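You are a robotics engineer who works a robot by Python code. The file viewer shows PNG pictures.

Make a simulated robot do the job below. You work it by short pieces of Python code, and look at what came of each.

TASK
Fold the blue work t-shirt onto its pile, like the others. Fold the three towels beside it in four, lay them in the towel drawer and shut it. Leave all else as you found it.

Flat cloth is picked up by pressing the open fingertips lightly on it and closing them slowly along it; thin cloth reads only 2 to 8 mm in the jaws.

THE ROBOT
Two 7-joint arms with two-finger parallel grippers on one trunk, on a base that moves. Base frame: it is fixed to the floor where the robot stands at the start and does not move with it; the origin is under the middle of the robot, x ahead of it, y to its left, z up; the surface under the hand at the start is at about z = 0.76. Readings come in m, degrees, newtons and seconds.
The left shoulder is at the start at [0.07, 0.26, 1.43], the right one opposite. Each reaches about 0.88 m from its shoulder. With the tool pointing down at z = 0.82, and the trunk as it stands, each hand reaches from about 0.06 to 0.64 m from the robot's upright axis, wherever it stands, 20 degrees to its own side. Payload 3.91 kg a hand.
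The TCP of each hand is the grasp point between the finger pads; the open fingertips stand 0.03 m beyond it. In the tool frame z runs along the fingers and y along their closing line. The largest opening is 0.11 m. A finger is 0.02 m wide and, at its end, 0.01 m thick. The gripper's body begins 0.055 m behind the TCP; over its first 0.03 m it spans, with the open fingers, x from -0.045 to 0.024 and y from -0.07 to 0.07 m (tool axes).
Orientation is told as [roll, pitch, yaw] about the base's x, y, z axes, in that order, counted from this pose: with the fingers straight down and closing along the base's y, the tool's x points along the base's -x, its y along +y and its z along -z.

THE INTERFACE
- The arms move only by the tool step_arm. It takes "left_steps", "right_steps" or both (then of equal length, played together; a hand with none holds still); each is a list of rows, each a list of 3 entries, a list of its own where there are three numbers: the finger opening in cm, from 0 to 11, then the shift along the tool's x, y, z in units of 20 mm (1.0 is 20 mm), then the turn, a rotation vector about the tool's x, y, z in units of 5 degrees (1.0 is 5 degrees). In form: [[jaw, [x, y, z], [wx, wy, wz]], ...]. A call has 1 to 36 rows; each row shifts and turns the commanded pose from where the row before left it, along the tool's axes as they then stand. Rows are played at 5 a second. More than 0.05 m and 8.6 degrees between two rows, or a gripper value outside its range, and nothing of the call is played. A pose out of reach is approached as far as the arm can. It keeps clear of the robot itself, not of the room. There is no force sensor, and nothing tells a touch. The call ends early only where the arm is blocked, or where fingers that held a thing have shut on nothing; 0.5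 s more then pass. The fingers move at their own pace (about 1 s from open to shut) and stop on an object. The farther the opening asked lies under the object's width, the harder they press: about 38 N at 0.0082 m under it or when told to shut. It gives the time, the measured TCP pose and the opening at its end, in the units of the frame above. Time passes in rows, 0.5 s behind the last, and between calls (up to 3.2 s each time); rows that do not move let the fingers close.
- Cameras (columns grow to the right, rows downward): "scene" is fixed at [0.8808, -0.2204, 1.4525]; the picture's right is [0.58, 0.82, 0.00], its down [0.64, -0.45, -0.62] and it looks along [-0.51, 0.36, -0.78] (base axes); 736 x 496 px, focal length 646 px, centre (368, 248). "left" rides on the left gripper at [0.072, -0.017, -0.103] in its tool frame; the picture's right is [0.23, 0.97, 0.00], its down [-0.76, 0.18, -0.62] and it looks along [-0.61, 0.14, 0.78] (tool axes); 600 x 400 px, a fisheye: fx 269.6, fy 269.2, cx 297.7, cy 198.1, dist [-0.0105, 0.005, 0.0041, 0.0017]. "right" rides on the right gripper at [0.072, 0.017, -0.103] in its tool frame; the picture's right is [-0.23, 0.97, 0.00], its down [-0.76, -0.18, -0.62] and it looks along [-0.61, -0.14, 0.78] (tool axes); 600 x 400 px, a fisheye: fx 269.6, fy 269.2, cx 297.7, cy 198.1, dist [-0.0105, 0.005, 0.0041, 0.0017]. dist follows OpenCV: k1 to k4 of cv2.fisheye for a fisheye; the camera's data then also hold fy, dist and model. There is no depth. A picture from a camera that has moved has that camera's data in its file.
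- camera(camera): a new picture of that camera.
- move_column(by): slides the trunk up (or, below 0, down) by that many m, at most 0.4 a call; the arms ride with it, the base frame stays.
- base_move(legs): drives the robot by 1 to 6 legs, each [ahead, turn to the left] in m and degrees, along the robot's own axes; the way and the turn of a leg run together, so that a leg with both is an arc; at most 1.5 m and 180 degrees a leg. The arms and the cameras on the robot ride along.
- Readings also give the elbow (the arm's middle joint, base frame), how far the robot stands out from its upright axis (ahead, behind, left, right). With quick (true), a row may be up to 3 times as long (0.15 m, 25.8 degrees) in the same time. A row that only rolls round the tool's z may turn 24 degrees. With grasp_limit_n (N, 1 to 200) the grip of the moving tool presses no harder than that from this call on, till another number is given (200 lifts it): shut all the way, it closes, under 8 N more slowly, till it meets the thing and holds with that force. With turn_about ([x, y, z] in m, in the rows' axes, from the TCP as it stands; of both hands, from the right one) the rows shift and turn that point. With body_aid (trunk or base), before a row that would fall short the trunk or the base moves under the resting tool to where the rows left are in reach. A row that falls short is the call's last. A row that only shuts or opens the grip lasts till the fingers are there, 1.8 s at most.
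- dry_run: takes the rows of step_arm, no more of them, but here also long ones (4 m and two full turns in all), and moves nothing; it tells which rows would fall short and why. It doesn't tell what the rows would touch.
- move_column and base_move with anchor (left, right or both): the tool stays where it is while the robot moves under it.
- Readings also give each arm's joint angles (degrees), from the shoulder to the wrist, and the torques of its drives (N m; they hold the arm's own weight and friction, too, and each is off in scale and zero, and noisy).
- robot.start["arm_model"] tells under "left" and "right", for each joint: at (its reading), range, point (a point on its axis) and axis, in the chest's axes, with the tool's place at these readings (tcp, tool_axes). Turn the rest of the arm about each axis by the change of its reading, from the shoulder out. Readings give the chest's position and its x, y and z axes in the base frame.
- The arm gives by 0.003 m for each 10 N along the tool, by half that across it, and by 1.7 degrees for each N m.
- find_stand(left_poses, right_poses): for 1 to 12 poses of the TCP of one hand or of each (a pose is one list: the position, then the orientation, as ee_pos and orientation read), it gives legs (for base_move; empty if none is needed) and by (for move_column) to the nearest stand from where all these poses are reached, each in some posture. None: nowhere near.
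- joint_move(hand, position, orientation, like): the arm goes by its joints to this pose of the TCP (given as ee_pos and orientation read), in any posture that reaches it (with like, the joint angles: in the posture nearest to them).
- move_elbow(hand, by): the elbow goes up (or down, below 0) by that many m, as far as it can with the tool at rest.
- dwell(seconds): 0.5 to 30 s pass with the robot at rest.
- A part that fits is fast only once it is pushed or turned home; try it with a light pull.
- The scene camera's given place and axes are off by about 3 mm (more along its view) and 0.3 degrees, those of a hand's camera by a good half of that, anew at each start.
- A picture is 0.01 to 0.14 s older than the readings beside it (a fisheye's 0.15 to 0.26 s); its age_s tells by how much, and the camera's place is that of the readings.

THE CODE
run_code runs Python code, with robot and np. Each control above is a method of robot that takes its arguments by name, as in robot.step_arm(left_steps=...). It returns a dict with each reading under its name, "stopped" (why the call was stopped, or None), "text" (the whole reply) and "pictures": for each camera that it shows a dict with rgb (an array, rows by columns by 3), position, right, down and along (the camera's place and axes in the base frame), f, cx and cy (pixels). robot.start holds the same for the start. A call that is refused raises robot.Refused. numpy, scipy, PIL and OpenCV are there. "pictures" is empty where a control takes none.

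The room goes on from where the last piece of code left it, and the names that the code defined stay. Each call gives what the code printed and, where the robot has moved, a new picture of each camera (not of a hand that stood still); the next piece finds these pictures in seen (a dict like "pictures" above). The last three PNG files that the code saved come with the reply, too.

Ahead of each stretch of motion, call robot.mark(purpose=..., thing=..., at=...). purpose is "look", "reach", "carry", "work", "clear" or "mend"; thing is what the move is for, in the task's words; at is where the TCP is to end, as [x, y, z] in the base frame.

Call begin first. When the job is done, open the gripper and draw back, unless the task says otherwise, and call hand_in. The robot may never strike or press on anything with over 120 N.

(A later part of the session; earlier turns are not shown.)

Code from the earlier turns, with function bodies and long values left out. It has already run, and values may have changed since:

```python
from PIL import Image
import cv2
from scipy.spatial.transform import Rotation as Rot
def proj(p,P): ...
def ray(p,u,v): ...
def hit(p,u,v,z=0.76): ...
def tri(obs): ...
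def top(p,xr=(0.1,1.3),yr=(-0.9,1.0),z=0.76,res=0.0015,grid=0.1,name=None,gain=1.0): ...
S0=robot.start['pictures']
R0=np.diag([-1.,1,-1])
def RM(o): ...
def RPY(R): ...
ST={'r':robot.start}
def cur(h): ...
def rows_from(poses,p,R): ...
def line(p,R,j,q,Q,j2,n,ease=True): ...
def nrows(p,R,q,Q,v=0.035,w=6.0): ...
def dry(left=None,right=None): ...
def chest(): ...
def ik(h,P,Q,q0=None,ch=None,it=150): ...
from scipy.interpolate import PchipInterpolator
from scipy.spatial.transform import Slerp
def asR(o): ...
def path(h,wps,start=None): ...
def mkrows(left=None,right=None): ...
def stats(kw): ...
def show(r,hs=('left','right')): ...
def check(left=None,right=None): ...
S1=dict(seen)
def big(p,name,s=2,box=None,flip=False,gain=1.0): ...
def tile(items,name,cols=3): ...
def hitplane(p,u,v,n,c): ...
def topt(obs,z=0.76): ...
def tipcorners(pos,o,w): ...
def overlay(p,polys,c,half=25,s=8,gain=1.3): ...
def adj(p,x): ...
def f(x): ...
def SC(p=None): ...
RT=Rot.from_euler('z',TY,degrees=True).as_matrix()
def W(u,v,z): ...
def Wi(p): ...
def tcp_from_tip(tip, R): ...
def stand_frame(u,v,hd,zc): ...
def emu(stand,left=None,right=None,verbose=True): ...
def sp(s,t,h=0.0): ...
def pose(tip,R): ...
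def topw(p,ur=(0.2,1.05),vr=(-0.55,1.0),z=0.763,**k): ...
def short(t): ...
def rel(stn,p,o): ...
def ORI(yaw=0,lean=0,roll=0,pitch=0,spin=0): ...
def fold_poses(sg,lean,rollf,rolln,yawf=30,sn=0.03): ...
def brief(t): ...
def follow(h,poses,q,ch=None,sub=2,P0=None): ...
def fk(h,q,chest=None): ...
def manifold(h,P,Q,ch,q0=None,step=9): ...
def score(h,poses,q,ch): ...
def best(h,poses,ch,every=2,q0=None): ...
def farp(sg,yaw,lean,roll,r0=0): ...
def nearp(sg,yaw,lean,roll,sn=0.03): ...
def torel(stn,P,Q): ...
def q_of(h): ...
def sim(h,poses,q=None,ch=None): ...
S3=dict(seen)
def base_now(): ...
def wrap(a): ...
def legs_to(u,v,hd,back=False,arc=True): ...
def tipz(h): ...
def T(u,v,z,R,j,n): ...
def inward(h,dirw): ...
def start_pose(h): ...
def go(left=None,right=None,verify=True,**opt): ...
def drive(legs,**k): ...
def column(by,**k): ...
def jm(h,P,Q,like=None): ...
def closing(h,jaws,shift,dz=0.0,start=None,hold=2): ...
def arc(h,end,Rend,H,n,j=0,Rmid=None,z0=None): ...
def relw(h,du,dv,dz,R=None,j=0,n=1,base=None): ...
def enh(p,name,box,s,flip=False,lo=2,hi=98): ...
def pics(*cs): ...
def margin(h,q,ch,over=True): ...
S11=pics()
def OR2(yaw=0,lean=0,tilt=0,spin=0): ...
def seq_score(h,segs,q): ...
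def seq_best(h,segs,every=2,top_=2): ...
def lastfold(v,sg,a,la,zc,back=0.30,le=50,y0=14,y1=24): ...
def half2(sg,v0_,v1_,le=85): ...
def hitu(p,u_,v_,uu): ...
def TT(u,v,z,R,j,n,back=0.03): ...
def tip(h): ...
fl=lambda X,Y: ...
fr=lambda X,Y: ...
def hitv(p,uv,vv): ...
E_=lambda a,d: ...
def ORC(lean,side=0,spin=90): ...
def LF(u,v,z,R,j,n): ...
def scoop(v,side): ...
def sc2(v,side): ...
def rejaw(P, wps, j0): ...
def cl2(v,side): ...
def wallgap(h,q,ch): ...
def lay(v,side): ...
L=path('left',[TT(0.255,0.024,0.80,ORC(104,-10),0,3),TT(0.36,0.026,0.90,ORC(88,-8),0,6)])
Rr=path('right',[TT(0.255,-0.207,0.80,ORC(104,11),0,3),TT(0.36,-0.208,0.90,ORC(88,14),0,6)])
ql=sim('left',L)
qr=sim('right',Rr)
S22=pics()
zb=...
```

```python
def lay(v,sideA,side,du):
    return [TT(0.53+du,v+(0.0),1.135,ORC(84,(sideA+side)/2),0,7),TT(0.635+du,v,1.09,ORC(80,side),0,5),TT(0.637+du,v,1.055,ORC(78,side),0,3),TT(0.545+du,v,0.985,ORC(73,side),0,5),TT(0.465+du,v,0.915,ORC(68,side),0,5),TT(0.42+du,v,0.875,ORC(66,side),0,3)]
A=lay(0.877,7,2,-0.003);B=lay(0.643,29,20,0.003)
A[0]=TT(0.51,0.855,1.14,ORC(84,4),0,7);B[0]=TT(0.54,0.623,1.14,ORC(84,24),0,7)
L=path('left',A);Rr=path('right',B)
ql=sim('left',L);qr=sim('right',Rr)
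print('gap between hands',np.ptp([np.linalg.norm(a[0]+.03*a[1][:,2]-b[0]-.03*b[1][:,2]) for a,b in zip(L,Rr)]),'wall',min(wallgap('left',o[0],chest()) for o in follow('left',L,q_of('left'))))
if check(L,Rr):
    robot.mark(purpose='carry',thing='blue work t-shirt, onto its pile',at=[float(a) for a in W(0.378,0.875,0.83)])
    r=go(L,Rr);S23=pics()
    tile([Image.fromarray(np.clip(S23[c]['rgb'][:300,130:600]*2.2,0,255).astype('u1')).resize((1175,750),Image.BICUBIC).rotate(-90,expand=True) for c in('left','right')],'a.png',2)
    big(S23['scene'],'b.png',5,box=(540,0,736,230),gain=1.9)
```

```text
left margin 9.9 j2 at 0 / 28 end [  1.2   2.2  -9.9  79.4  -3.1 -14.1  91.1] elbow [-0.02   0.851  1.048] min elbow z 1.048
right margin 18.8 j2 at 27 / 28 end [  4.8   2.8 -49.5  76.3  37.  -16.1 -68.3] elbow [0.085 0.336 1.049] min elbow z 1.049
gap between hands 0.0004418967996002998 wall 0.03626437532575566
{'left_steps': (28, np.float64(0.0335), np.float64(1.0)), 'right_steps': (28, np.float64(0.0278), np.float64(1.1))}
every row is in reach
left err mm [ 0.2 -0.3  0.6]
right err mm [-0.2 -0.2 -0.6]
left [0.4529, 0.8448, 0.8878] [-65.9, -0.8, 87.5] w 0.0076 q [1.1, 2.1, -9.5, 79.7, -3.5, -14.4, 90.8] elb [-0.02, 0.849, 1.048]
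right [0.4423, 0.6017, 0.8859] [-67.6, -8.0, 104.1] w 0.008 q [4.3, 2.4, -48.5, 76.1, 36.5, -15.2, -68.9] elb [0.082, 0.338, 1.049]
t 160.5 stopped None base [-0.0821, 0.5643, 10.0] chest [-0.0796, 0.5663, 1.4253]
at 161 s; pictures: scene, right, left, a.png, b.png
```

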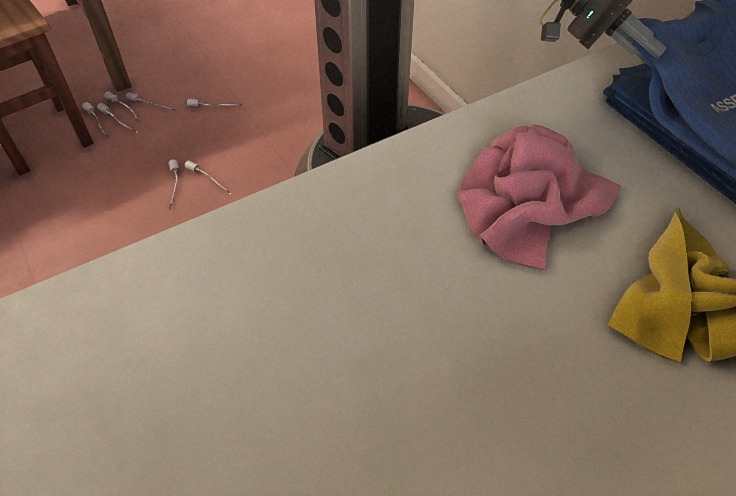

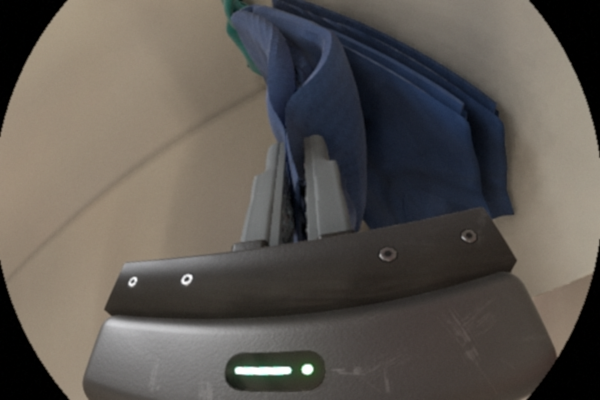

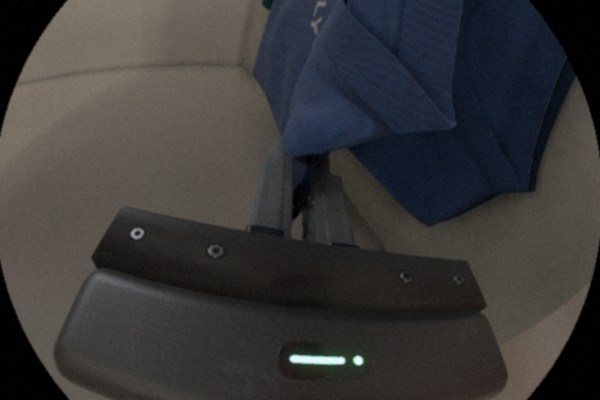

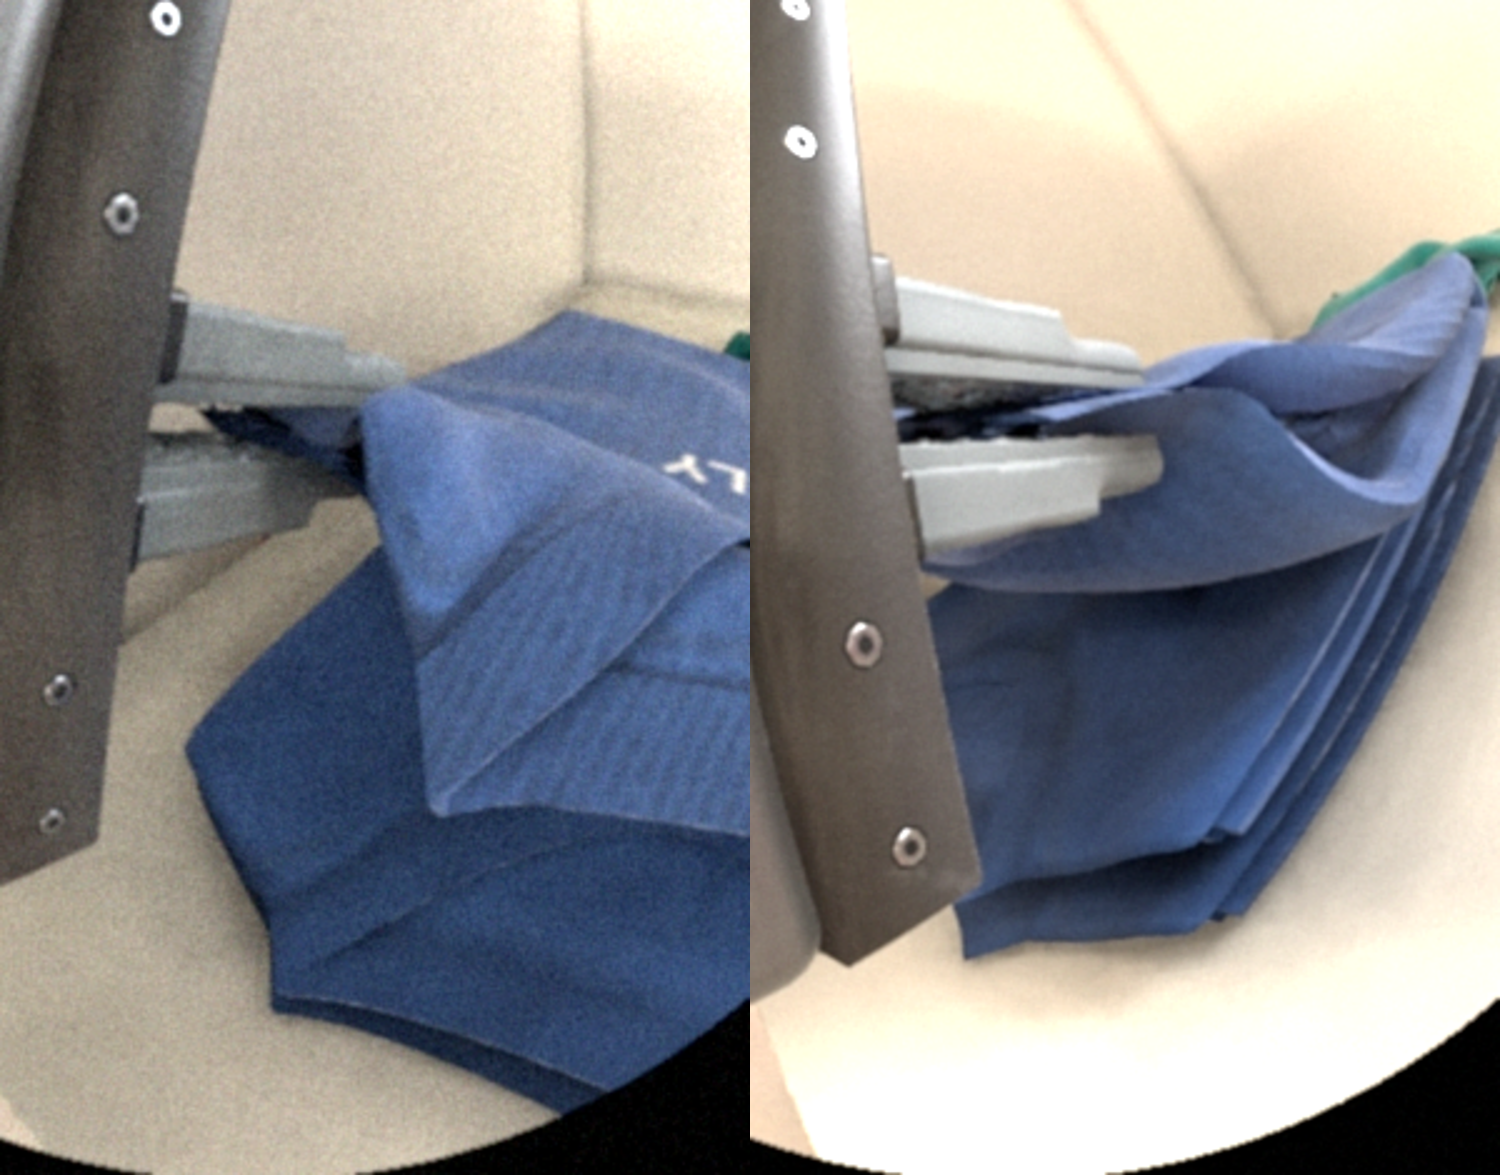

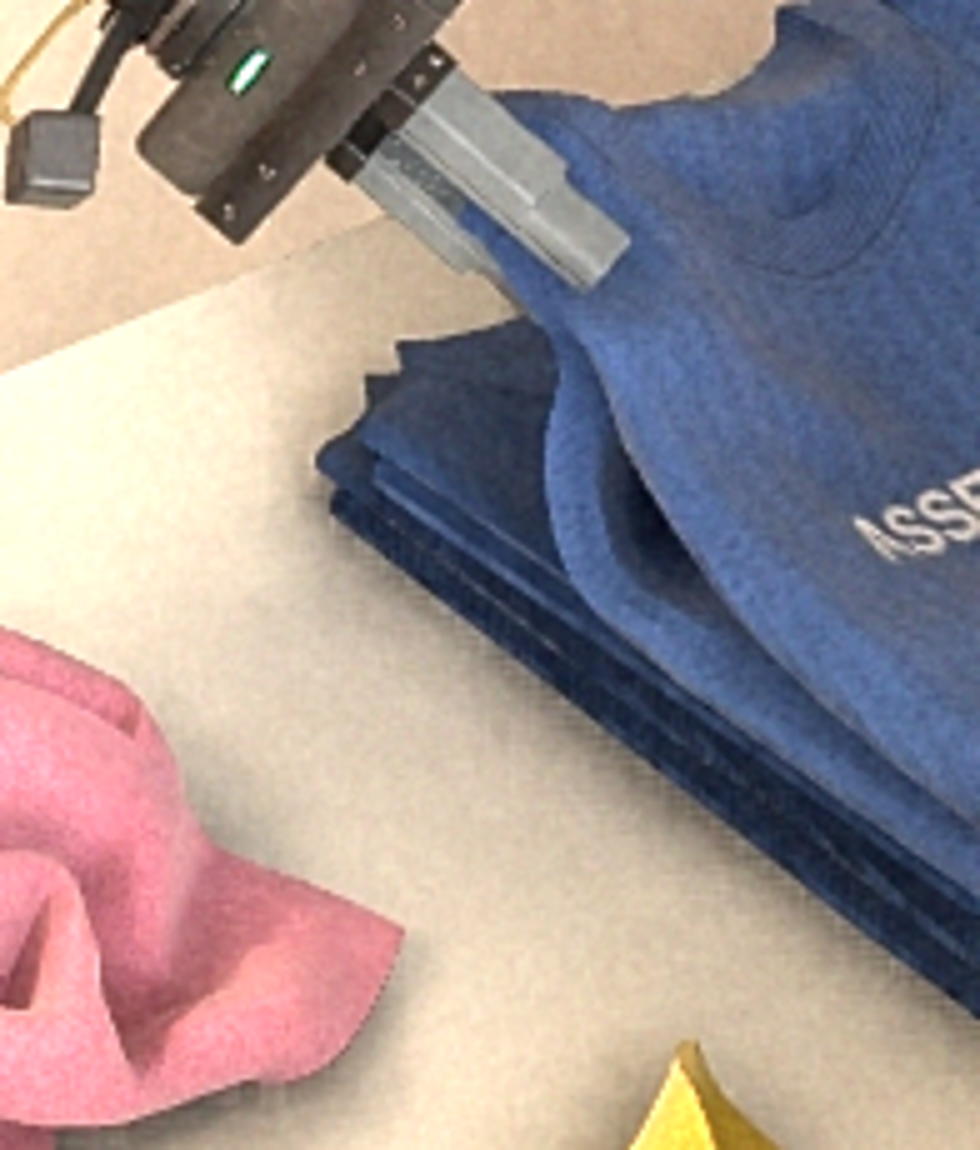

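```python
p=S23['left']
for vv in(0.80,0.815,0.83):print('tip',hitv(p,(455,124),vv))
for z in(0.815,0.825,0.835):print('far-left corner',Wi(hit(p,254,73,z)))
print('pile left corner',Wi(hit(p,430,225,0.80)),'pile tip',Wi(hit(p,533,190,0.80)))
print(Wi(tri([(p,533,190),(S1['left'],560,42),(SC(S0['scene']),678,41)])[0]),tri([(p,533,190),(S1['left'],560,42),(SC(S0['scene']),678,41)])[1])
p=S23['right']
for z in(0.815,0.825,0.835):print('far-right corner',Wi(hit(p,236,12,z)))
print('pile right corner',Wi(hit(p,462,112,0.80)))
X,res=tri([(S23['scene'],696,2),(S23['left'],455,124)]);print(Wi(X),res)
X,res=tri([(S23['scene'],677,19),(S23['left'],455,124)]);print(Wi(X),res)
```

```text
tip [0.3058 0.8    0.9445]
tip [0.3422 0.815  0.877 ]
tip [0.3786 0.83   0.8094]
far-left corner [0.7081 0.9148 0.815 ]
far-left corner [0.6768 0.9059 0.825 ]
far-left corner [0.6456 0.897  0.835 ]
pile left corner [0.3622 0.8941 0.8   ] pile tip [0.3248 0.8317 0.8   ]
[0.3279 0.8371 0.7776] [0.0004393869187245911, 0.0036819608049274057, 0.004082924847087613]
far-right corner [0.7186 0.638  0.815 ]
far-right corner [0.6713 0.625  0.825 ]
far-right corner [0.6241 0.612  0.835 ]
pile right corner [0.3753 0.6169 0.8   ]
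[0.3455 0.8162 0.8705] [0.0003458903172523353, 0.0003493644803781023]
[0.3449 0.8096 0.8466] [0.01609891004424542, 0.01609960093001208]
at 161 s; pictures: none, as the robot has not moved
```

```python
def fin(v,side,du,dv):
    R=ORC(68,side)
    f=lambda u,z,j,n,d=0:(LF(u+du,v+d,z,R,max(j,0.8),n)[0],R,j,n)
    return [f(0.403,0.838,0,3),f(0.400,0.816,0,3),f(0.400,0.816,0,1),f(0.400,0.815,2.0,1),f(0.400,0.815,2.6,2),f(0.37,0.814,2.6,4,dv*0.4),f(0.315,0.822,2.6,4,dv),f(0.27,0.87,3,4,dv*1.2)]
L=path('left',fin(0.877,2,-0.003,0.006));Rr=path('right',fin(0.643,20,0.003,-0.035))
ql=sim('left',L);qr=sim('right',Rr)
print('wall',min(wallgap('left',o[0],chest()) for o in follow('left',L,q_of('left'))))
check(L,Rr)
```

```text
left margin 17.9 j2 at 4 / 22 end [-20.1   7.7  -7.1  98.7  -4.4  -9.5  93.3] elbow [-0.163  0.863  1.062] min elbow z 1.046
right margin 14.5 j2 at 5 / 22 end [-13.2   7.1 -55.7  92.2  48.3  -8.1 -78.3] elbow [-0.03   0.289  1.053] min elbow z 1.046
wall 0.029700366269542533
{'left_steps': (22, np.float64(0.0198), np.float64(0.7)), 'right_steps': (22, np.float64(0.0199), np.float64(0.7))}
every row is in reach
at 162 s; pictures: scene
```

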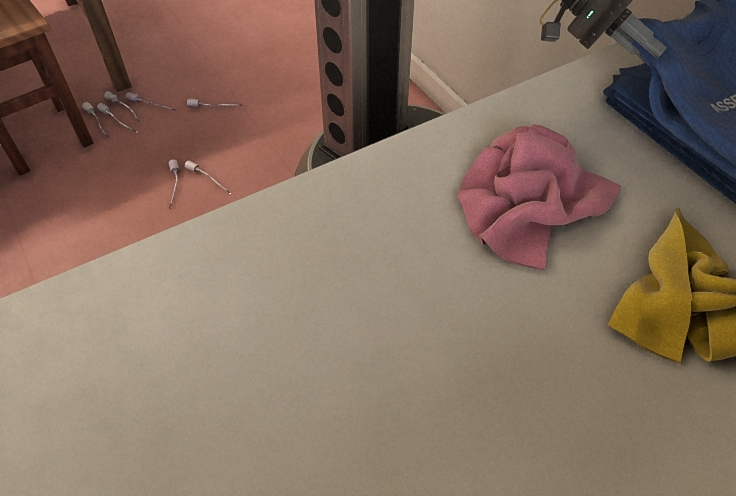

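```python
go(L[:7],Rr[:7])
robot.mark(purpose='clear',thing='blue work t-shirt',at=[float(a) for a in L[-1][0]])
r=go(L[7:],Rr[7:]);S24=pics()
tile([Image.fromarray(np.clip(S24[c]['rgb'][:300,130:600]*2.2,0,255).astype('u1')).resize((1175,750),Image.BICUBIC).rotate(-90,expand=True) for c in('left','right')],'a.png',2)
big(S24['scene'],'b.png',5,box=(540,0,736,230),gain=1.9)
```

```text
left err mm [-0.1 -0.7  0.8]
right err mm [ 0.7 -0.2  0.2]
left [0.4338, 0.8458, 0.8317] [-67.9, -1.0, 87.5] w 0.0076 q [1.5, 1.7, -9.2, 66.8, -3.5, 0.0, 89.5] elb [-0.018, 0.848, 1.048]
right [0.4244, 0.6031, 0.8305] [-69.2, -7.6, 104.3] w 0.008 q [4.4, -1.5, -48.4, 60.4, 37.1, -2.0, -63.7] elb [0.078, 0.364, 1.05]
t 164.1 stopped None base [-0.0822, 0.5643, 10.0] chest [-0.0797, 0.5661, 1.4252]
left err mm [-0.3 -1.1  1.2]
right err mm [ 0.  -0.5 -0.6]
left [0.3085, 0.8618, 0.8963] [-68.2, -0.8, 87.5] w 0.0304 q [-20.1, 7.6, -7.1, 98.8, -4.5, -9.3, 93.1] elb [-0.163, 0.863, 1.063]
right [0.2951, 0.5702, 0.8939] [-69.4, -7.2, 104.4] w 0.03 q [-12.6, 7.4, -56.6, 91.7, 49.2, -8.1, -77.7] elb [-0.026, 0.288, 1.053]
t 168.0 stopped None base [-0.0822, 0.5643, 10.0] chest [-0.08, 0.5661, 1.4257]
at 168 s; pictures: scene, right, left, a.png, b.png
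```

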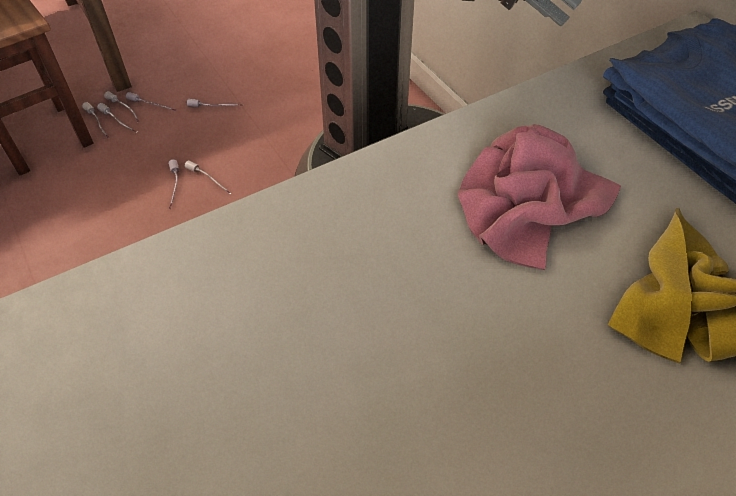

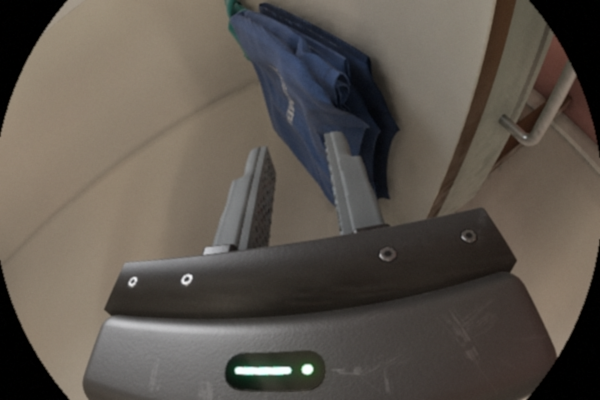

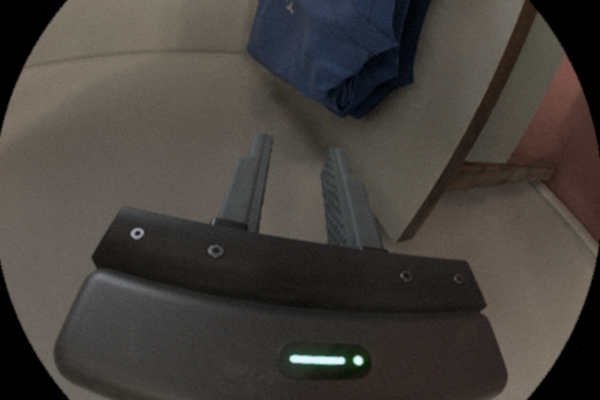

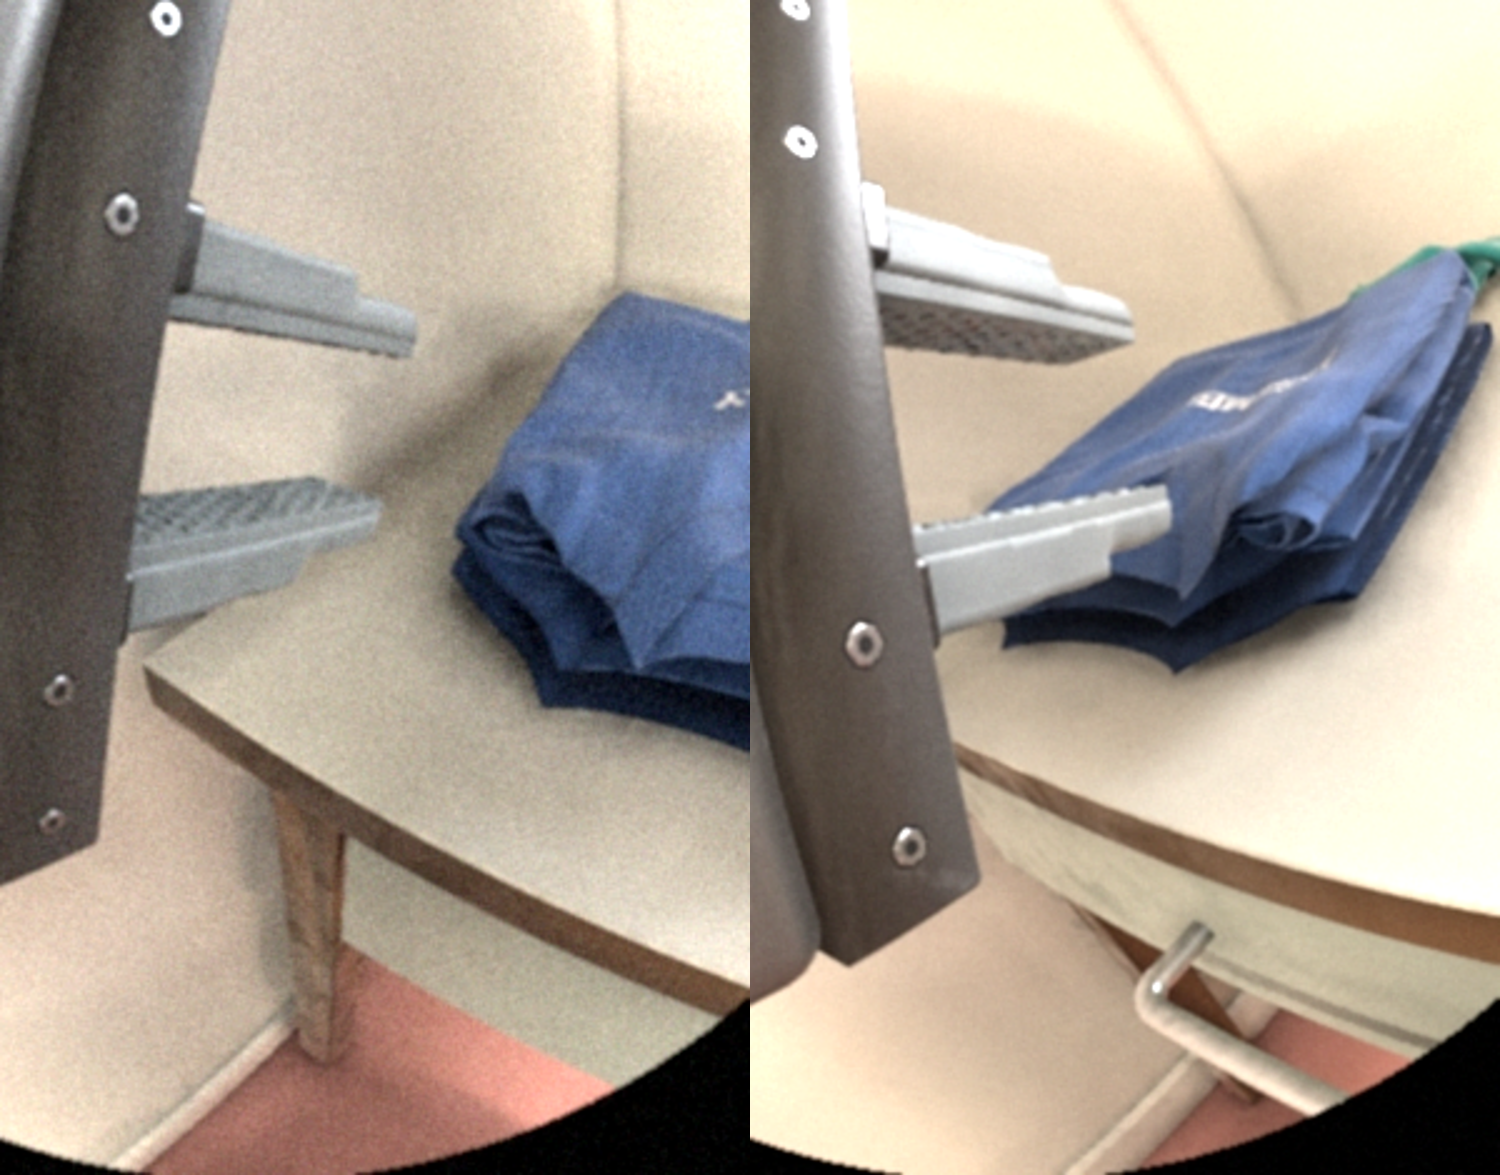

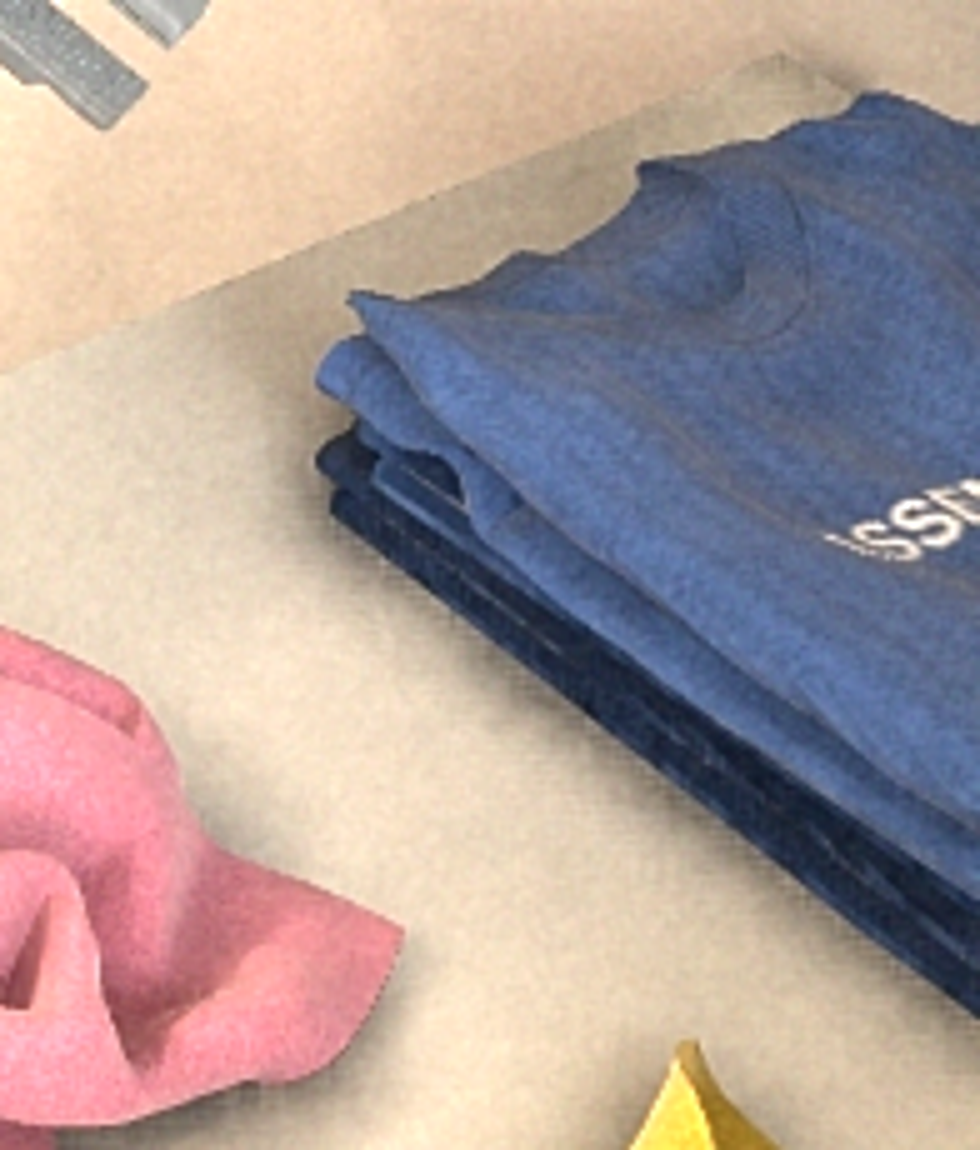

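```python
robot.mark(purpose='reach',thing='teal towel',at=[float(a) for a in W(0.75,0.72,0.95)])
drive([[0,-2-base_now()[2]]])
u0,v0,h0,zc=base_now()
stn=stand_frame(u0+0.23,v0-0.008,h0,zc)
PL=(W(0.72,0.735,1.0),OR2(-3,14));PR=(W(0.63,0.36,1.0),OR2(8,14))
a=torel(stn,*PL);b=torel(stn,*PR)
pl,Rl=start_pose('left');pr,Rr_=start_pose('right')
L=path('left',[((pl+a[0])/2+[0,0,0.03],Slerp([0,1],Rot.from_matrix([Rl,a[1]]))(0.45).as_matrix(),3,7),(a[0],a[1],3,9)])
Rr=path('right',[((pr+b[0])/2+[0,0,0.03],Slerp([0,1],Rot.from_matrix([Rr_,b[1]]))(0.45).as_matrix(),3,7),(b[0],b[1],3,9)])
ql=sim('left',L);qr=sim('right',Rr)
print('wall',min(wallgap('left',o[0],chest()) for o in follow('left',L,q_of('left'))))
check(L,Rr)
```

```text
legs [[0, np.float64(-16.290626983440358)]] -> base(table frame) [-0.121  0.559 -1.407  1.426] stopped None
left margin 1.0 j5 at 12 / 16 end [ 56.3  21.3 -57.2  71.8 -83.  -43.9 122.8] elbow [0.335 0.9   1.239] min elbow z 1.06
right margin -16.7 reach at 15 / 16 end [ 22.7 -22.    2.8  86.2  83.  -70.7 -93.5] elbow [0.142 0.424 1.114] min elbow z 1.049
wall -0.044579811943273984
{'left_steps': (16, np.float64(0.0206), np.float64(6.1)), 'right_steps': (16, np.float64(0.0218), np.float64(6.1))}
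right hand would fall short: row 9, 10, 11, 12, 13, 14, 15, 16 (row 9: the arm would meet the robot's body; short by 0.005 m and 2.0 degrees; another posture of the arm reaches the last pose; with body_aid the robot looks for a place from which the rows are in reach)
at 170 s; pictures: scene, right, left
```

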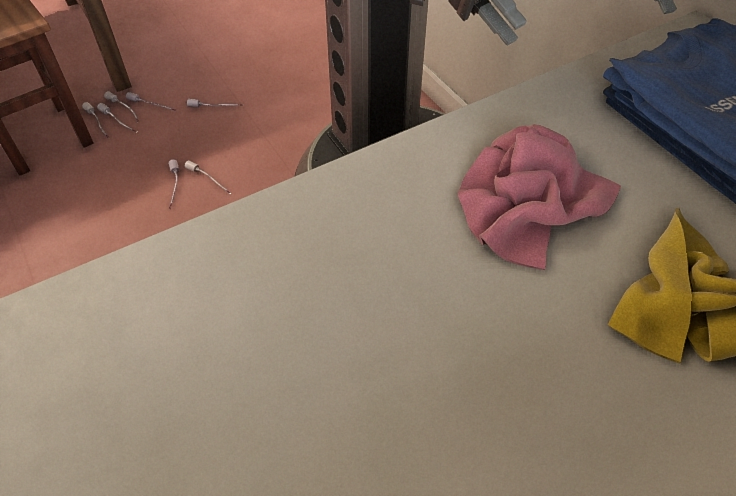

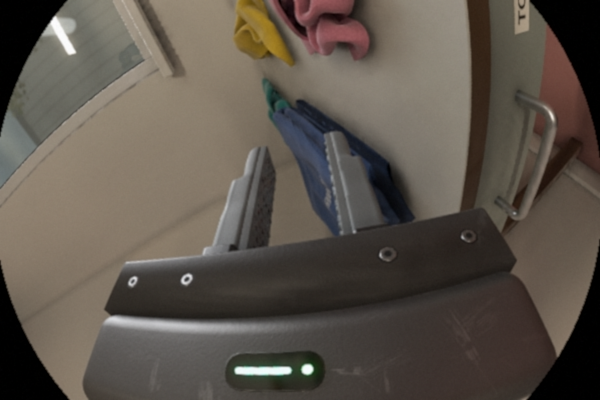

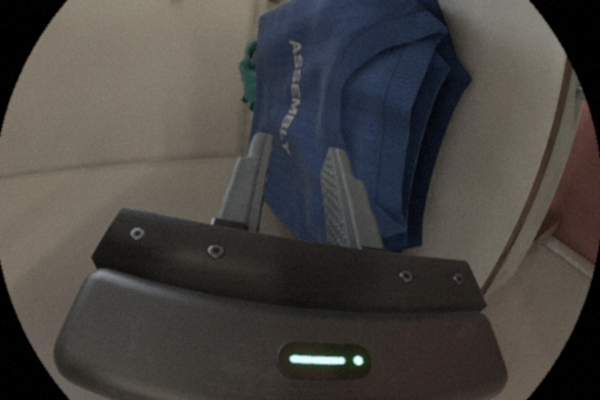

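```python
S25=dict(seen)
def prm(R,yaw=None):
    Rt=RT.T@R;z=Rt[:,2]
    if yaw is None:
        yaw=np.degrees(np.arctan2(z[1],z[0]));tilt=0;lean=np.degrees(np.arccos(np.clip(-z[2],-1,1)))
    else:
        zz=E_('z',-yaw)@z;tilt=np.degrees(np.arctan2(zz[1],-zz[2]));lean=np.degrees(np.arcsin(np.clip(zz[0],-1,1)))
    M=(OR2(yaw,lean,tilt)@R0.T).T@R@R0.T
    return [yaw,lean,tilt,np.degrees(np.arctan2(M[1,0],M[0,0]))]
def ppath(h,wps,p0=None,o0=None,yaw0=None,j0=None):
    """wps: (u,v,z of the fingertip centre, (yaw,lean,tilt,spin), jaw, rows)"""
    if p0 is None:
        p,R=start_pose(h);p0=Wi(p+0.03*R[:,2]);o0=prm(R,yaw0)
    X=[np.r_[p0,o0]]+[np.r_[w[0],w[1],w[2],(list(w[3])+[0,0,0])[:4]] for w in wps]
    T_=np.cumsum([0]+[w[5] for w in wps]).astype(float);ts=np.arange(1,T_[-1]+1)
    Y=PchipInterpolator(T_,np.array(X,float))(ts) if len(T_)>2 else X[0]+np.outer(ts/T_[-1],X[1]-X[0])
    J=[w[4] for w in wps for _ in range(w[5])]
    return [(W(*y[:3])-0.03*OR2(*y[3:])[:,2],OR2(*y[3:]),j) for y,j in zip(Y,J)]
print(prm(start_pose('left')[1]),prm(start_pose('right')[1]),tip('left'),tip('right'))
for yl in(-3,-8):
    L=ppath('left',[(0.40,0.765,0.94,(yl,40,0,50),3,7),(0.50,0.745,0.97,(yl,15,0,0),3,8)])
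    ql=sim('left',L);print('wall',min(wallgap('left',o[0],chest()) for o in follow('left',L,q_of('left'))))
Rr=ppath('right',[(0.37,0.42,0.93,(15,40,0,50),3,7),(0.42,0.36,0.95,(12,18,0,0),3,8)]);qr=sim('right',Rr)
check(L,Rr)
```

```text
[np.float64(-13.68003655164102), np.float64(68.20223380835999), 0, np.float64(89.138391065949)] [np.float64(5.597190869200606), np.float64(69.56972408610983), 0, np.float64(82.31387618146293)] [0.3459 0.7642 0.8847] [0.2758 0.4908 0.8833]
left margin 13.2 j2 at 14 / 15 end [ 26.1  -2.8  -2.2  84.9 -17.4 -96.5  18.4] elbow [0.207 0.78  1.1  ] min elbow z 1.048
wall 0.04864276464124595
left margin 10.7 j2 at 13 / 15 end [ 29.   -5.1   8.8  81.  -50.1 -97.   36.2] elbow [0.221 0.769 1.111] min elbow z 1.051
wall 0.027411254240116256
right margin 7.3 cam at 14 / 15 end [ 13.   -3.6  -6.3 100.1   0.6 -95.5  -7.3] elbow [0.081 0.316 1.065] min elbow z 1.048
{'left_steps': (15, np.float64(0.0168), np.float64(7.1)), 'right_steps': (15, np.float64(0.0239), np.float64(8.2))}
every row is in reach
at 170 s; pictures: scene
```

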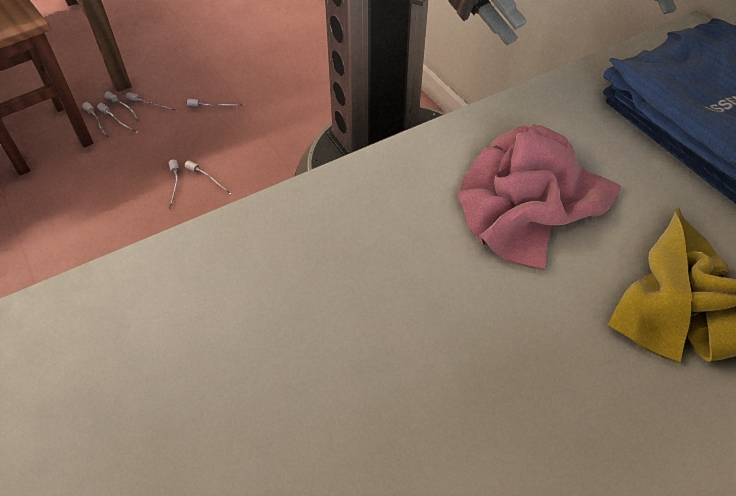

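```python
L=ppath('left',[(0.40,0.765,0.94,(-3,40,0,50),3,7),(0.50,0.745,0.97,(-3,15,0,0),3,8)])
go(L,Rr);S26=pics()
drive([[0.23,0]]);print(ST['r']['stands out']);S27=pics()
topw(S26['left'],(0.3,1.0),(0.4,1.0),z=0.83,res=0.0008,grid=0.05,gain=2.0,name='a.png')
tile([topw(S27['left'],(0.68,1.02),(0.55,0.9),z=0.775,res=0.0004,grid=0.05,gain=2.3),topw(S27['right'],(0.58,0.92),(0.28,0.63),z=0.775,res=0.0004,grid=0.05,gain=1.9)],'b.png',2)
tile([topw(S26['right'],(0.33,0.67),(0.22,0.57),z=0.775,res=0.0004,grid=0.05,gain=1.7),topw(S26['scene'],(0.33,0.67),(0.22,0.57),z=0.775,res=0.0004,grid=0.05,gain=1.6)],'c.png',2)
```

```text
left err mm [0.2 0.3 0.2]
right err mm [-0.8 -0.2  0.3]
left [0.5457, 0.7077, 0.9992] [-0.1, -15.1, -7.3] w 0.0304 q [26.2, -2.9, -1.9, 84.9, -17.3, -96.4, 18.0] elb [0.207, 0.779, 1.1]
right [0.4353, 0.3268, 0.9788] [-0.2, -18.0, 7.9] w 0.03 q [12.9, -3.6, -6.0, 100.3, -0.9, -95.6, -6.2] elb [0.081, 0.316, 1.065]
t 173.1 stopped None base [-0.0773, 0.5651, -5.9] chest [-0.0801, 0.5661, 1.4257]
legs [[0.23, 0]] -> base(table frame) [ 0.103  0.553 -1.741  1.426] stopped None
[0.63, 0.28, 0.32, 0.32]
at 175 s; pictures: scene, right, left, a.png, b.png, c.png
```

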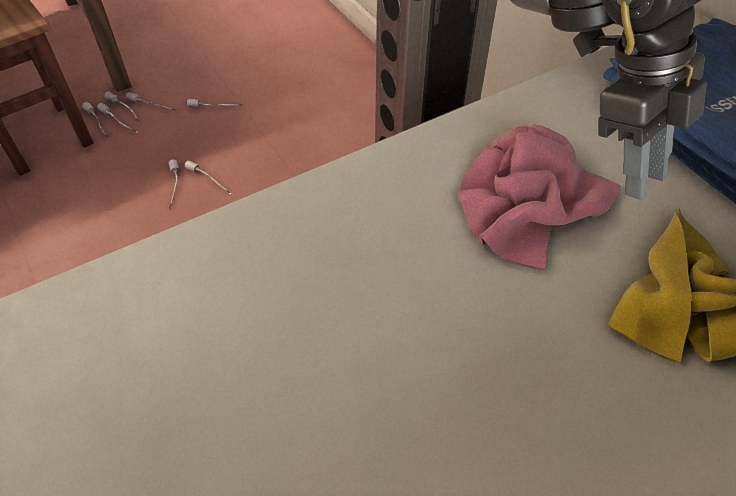

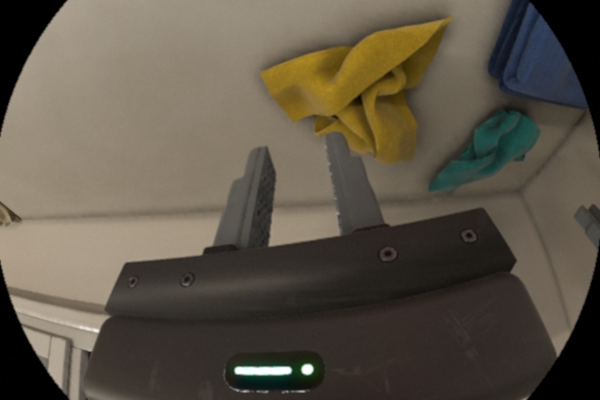

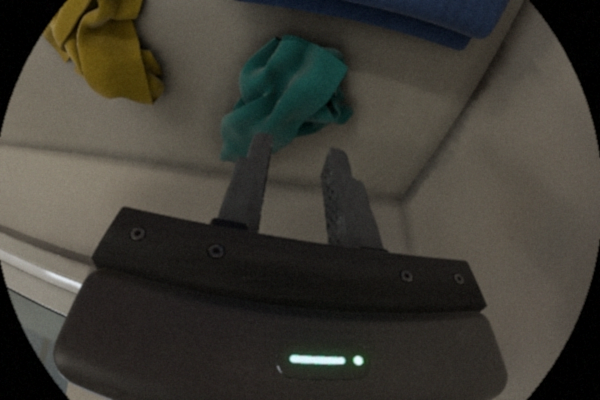

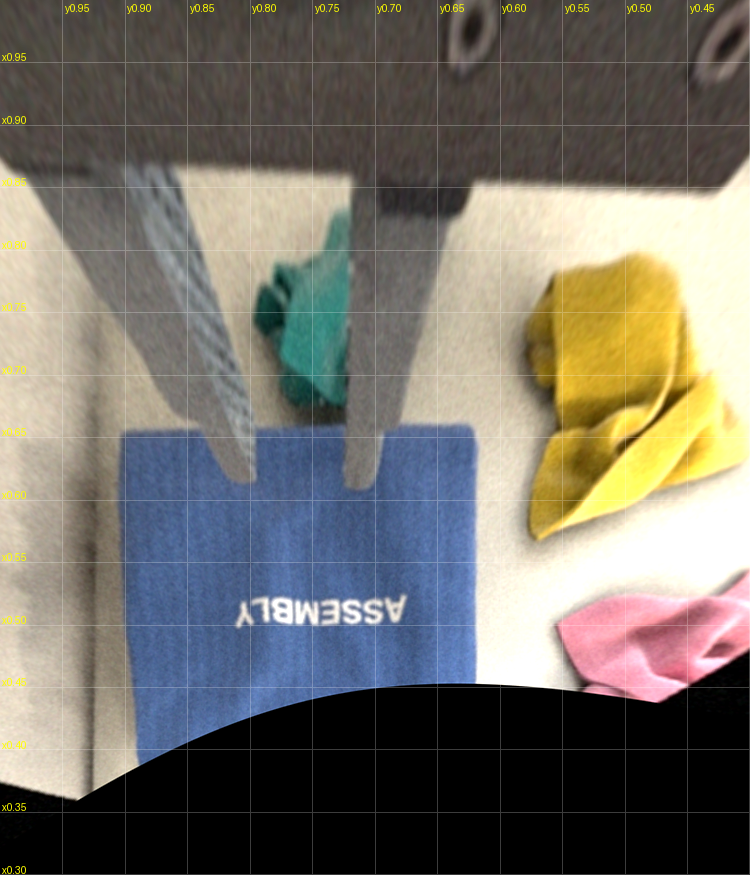

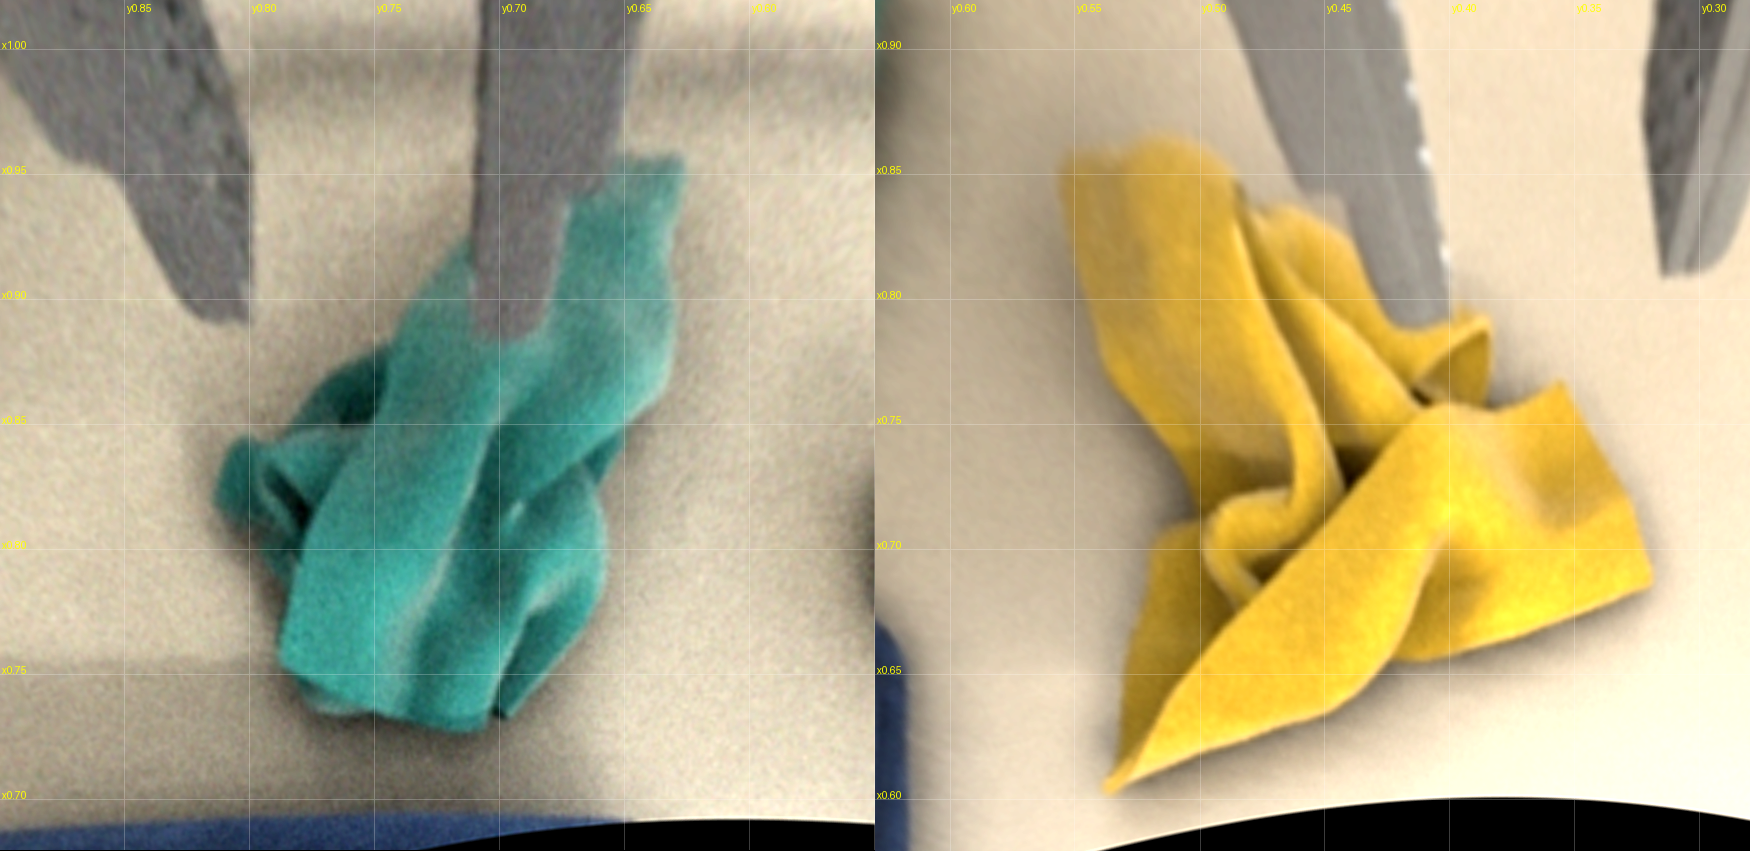

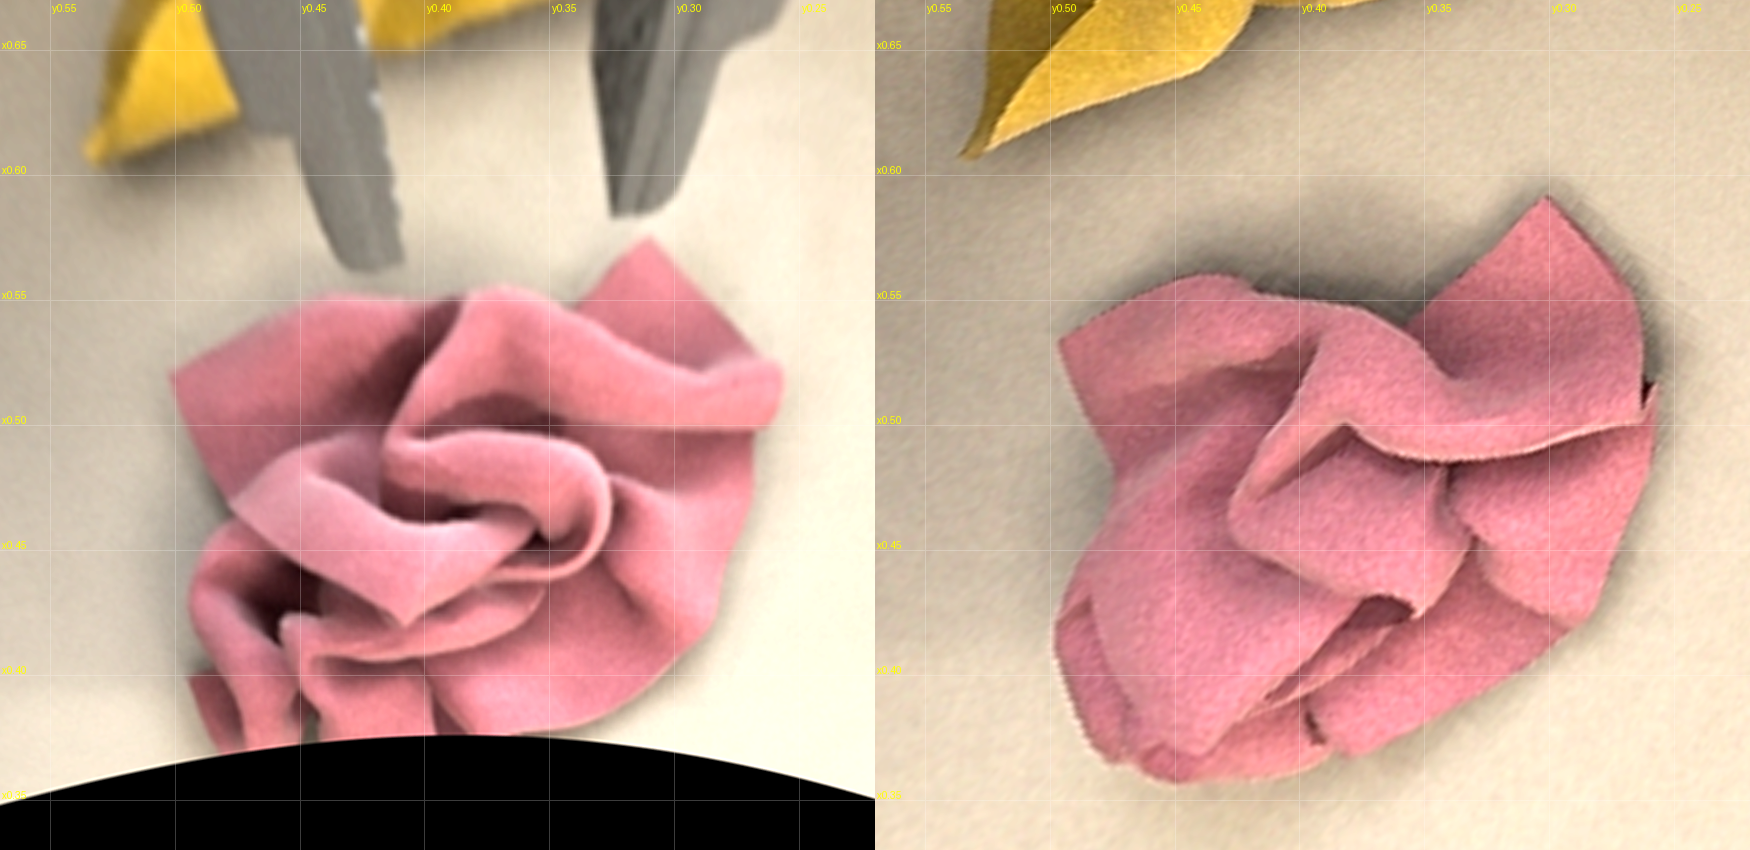

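```python
def avg(c,n=6):
    ps=[robot.camera(camera=c)['pictures'][c] for _ in range(n)]
    p=dict(ps[-1]);p['rgb']=np.mean([q['rgb'].astype(float) for q in ps],0).round().astype('u1')
    return SC(p) if c=='scene' else p
def view(p,c,size=0.3,px=800,gain=None,z=None):
    """pinhole view from the camera toward the table-frame point c, upright"""
    o=np.asarray(p['position']);t=W(*c);d=t-o;D=np.linalg.norm(d);d/=D
    up=np.array([0,0,1.]) if abs(d[2])<0.93 else RT[:,0]
    r_=np.cross(d,up);r_/=np.linalg.norm(r_);dn=np.cross(d,r_)
    g=np.linspace(-size/2,size/2,px);A,B=np.meshgrid(g,g)
    P=t+A[...,None]*r_+B[...,None]*dn;u,v,ok=proj(p,P)
    im=cv2.remap(p['rgb'],u.astype('f4'),v.astype('f4'),cv2.INTER_CUBIC).astype(float)
    gain=gain or 215/np.percentile(im.max(2),97)
    I=Image.fromarray(np.clip(im*gain,0,255).astype('u1'));I.info['geo']=(p,t,r_,dn,size,px);return I
def vpix(I,x,y):
    p,t,r_,dn,size,px=I.info['geo'];P=t+(x/(px-1)-.5)*size*r_+(y/(px-1)-.5)*size*dn;u,v,_=proj(p,P);return (p,float(u),float(v))
t0=robot.camera(camera='left').get('time');A27={c:avg(c) for c in('left','right')};print(t0,robot.camera(camera='left').get('time'))
c=(0.84,0.71,0.78)
V=[view(A27['left'],c,0.3,600),view(A27['right'],c,0.3,600),view(S3['left'],c,0.3,600),view(S1['left'],c,0.3,600),view(S11['right'],c,0.3,600),view(S26['left'],c,0.3,600)]
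tile(V,'a.png',3)
```

```text
None None
at 175 s; pictures: a.png
```

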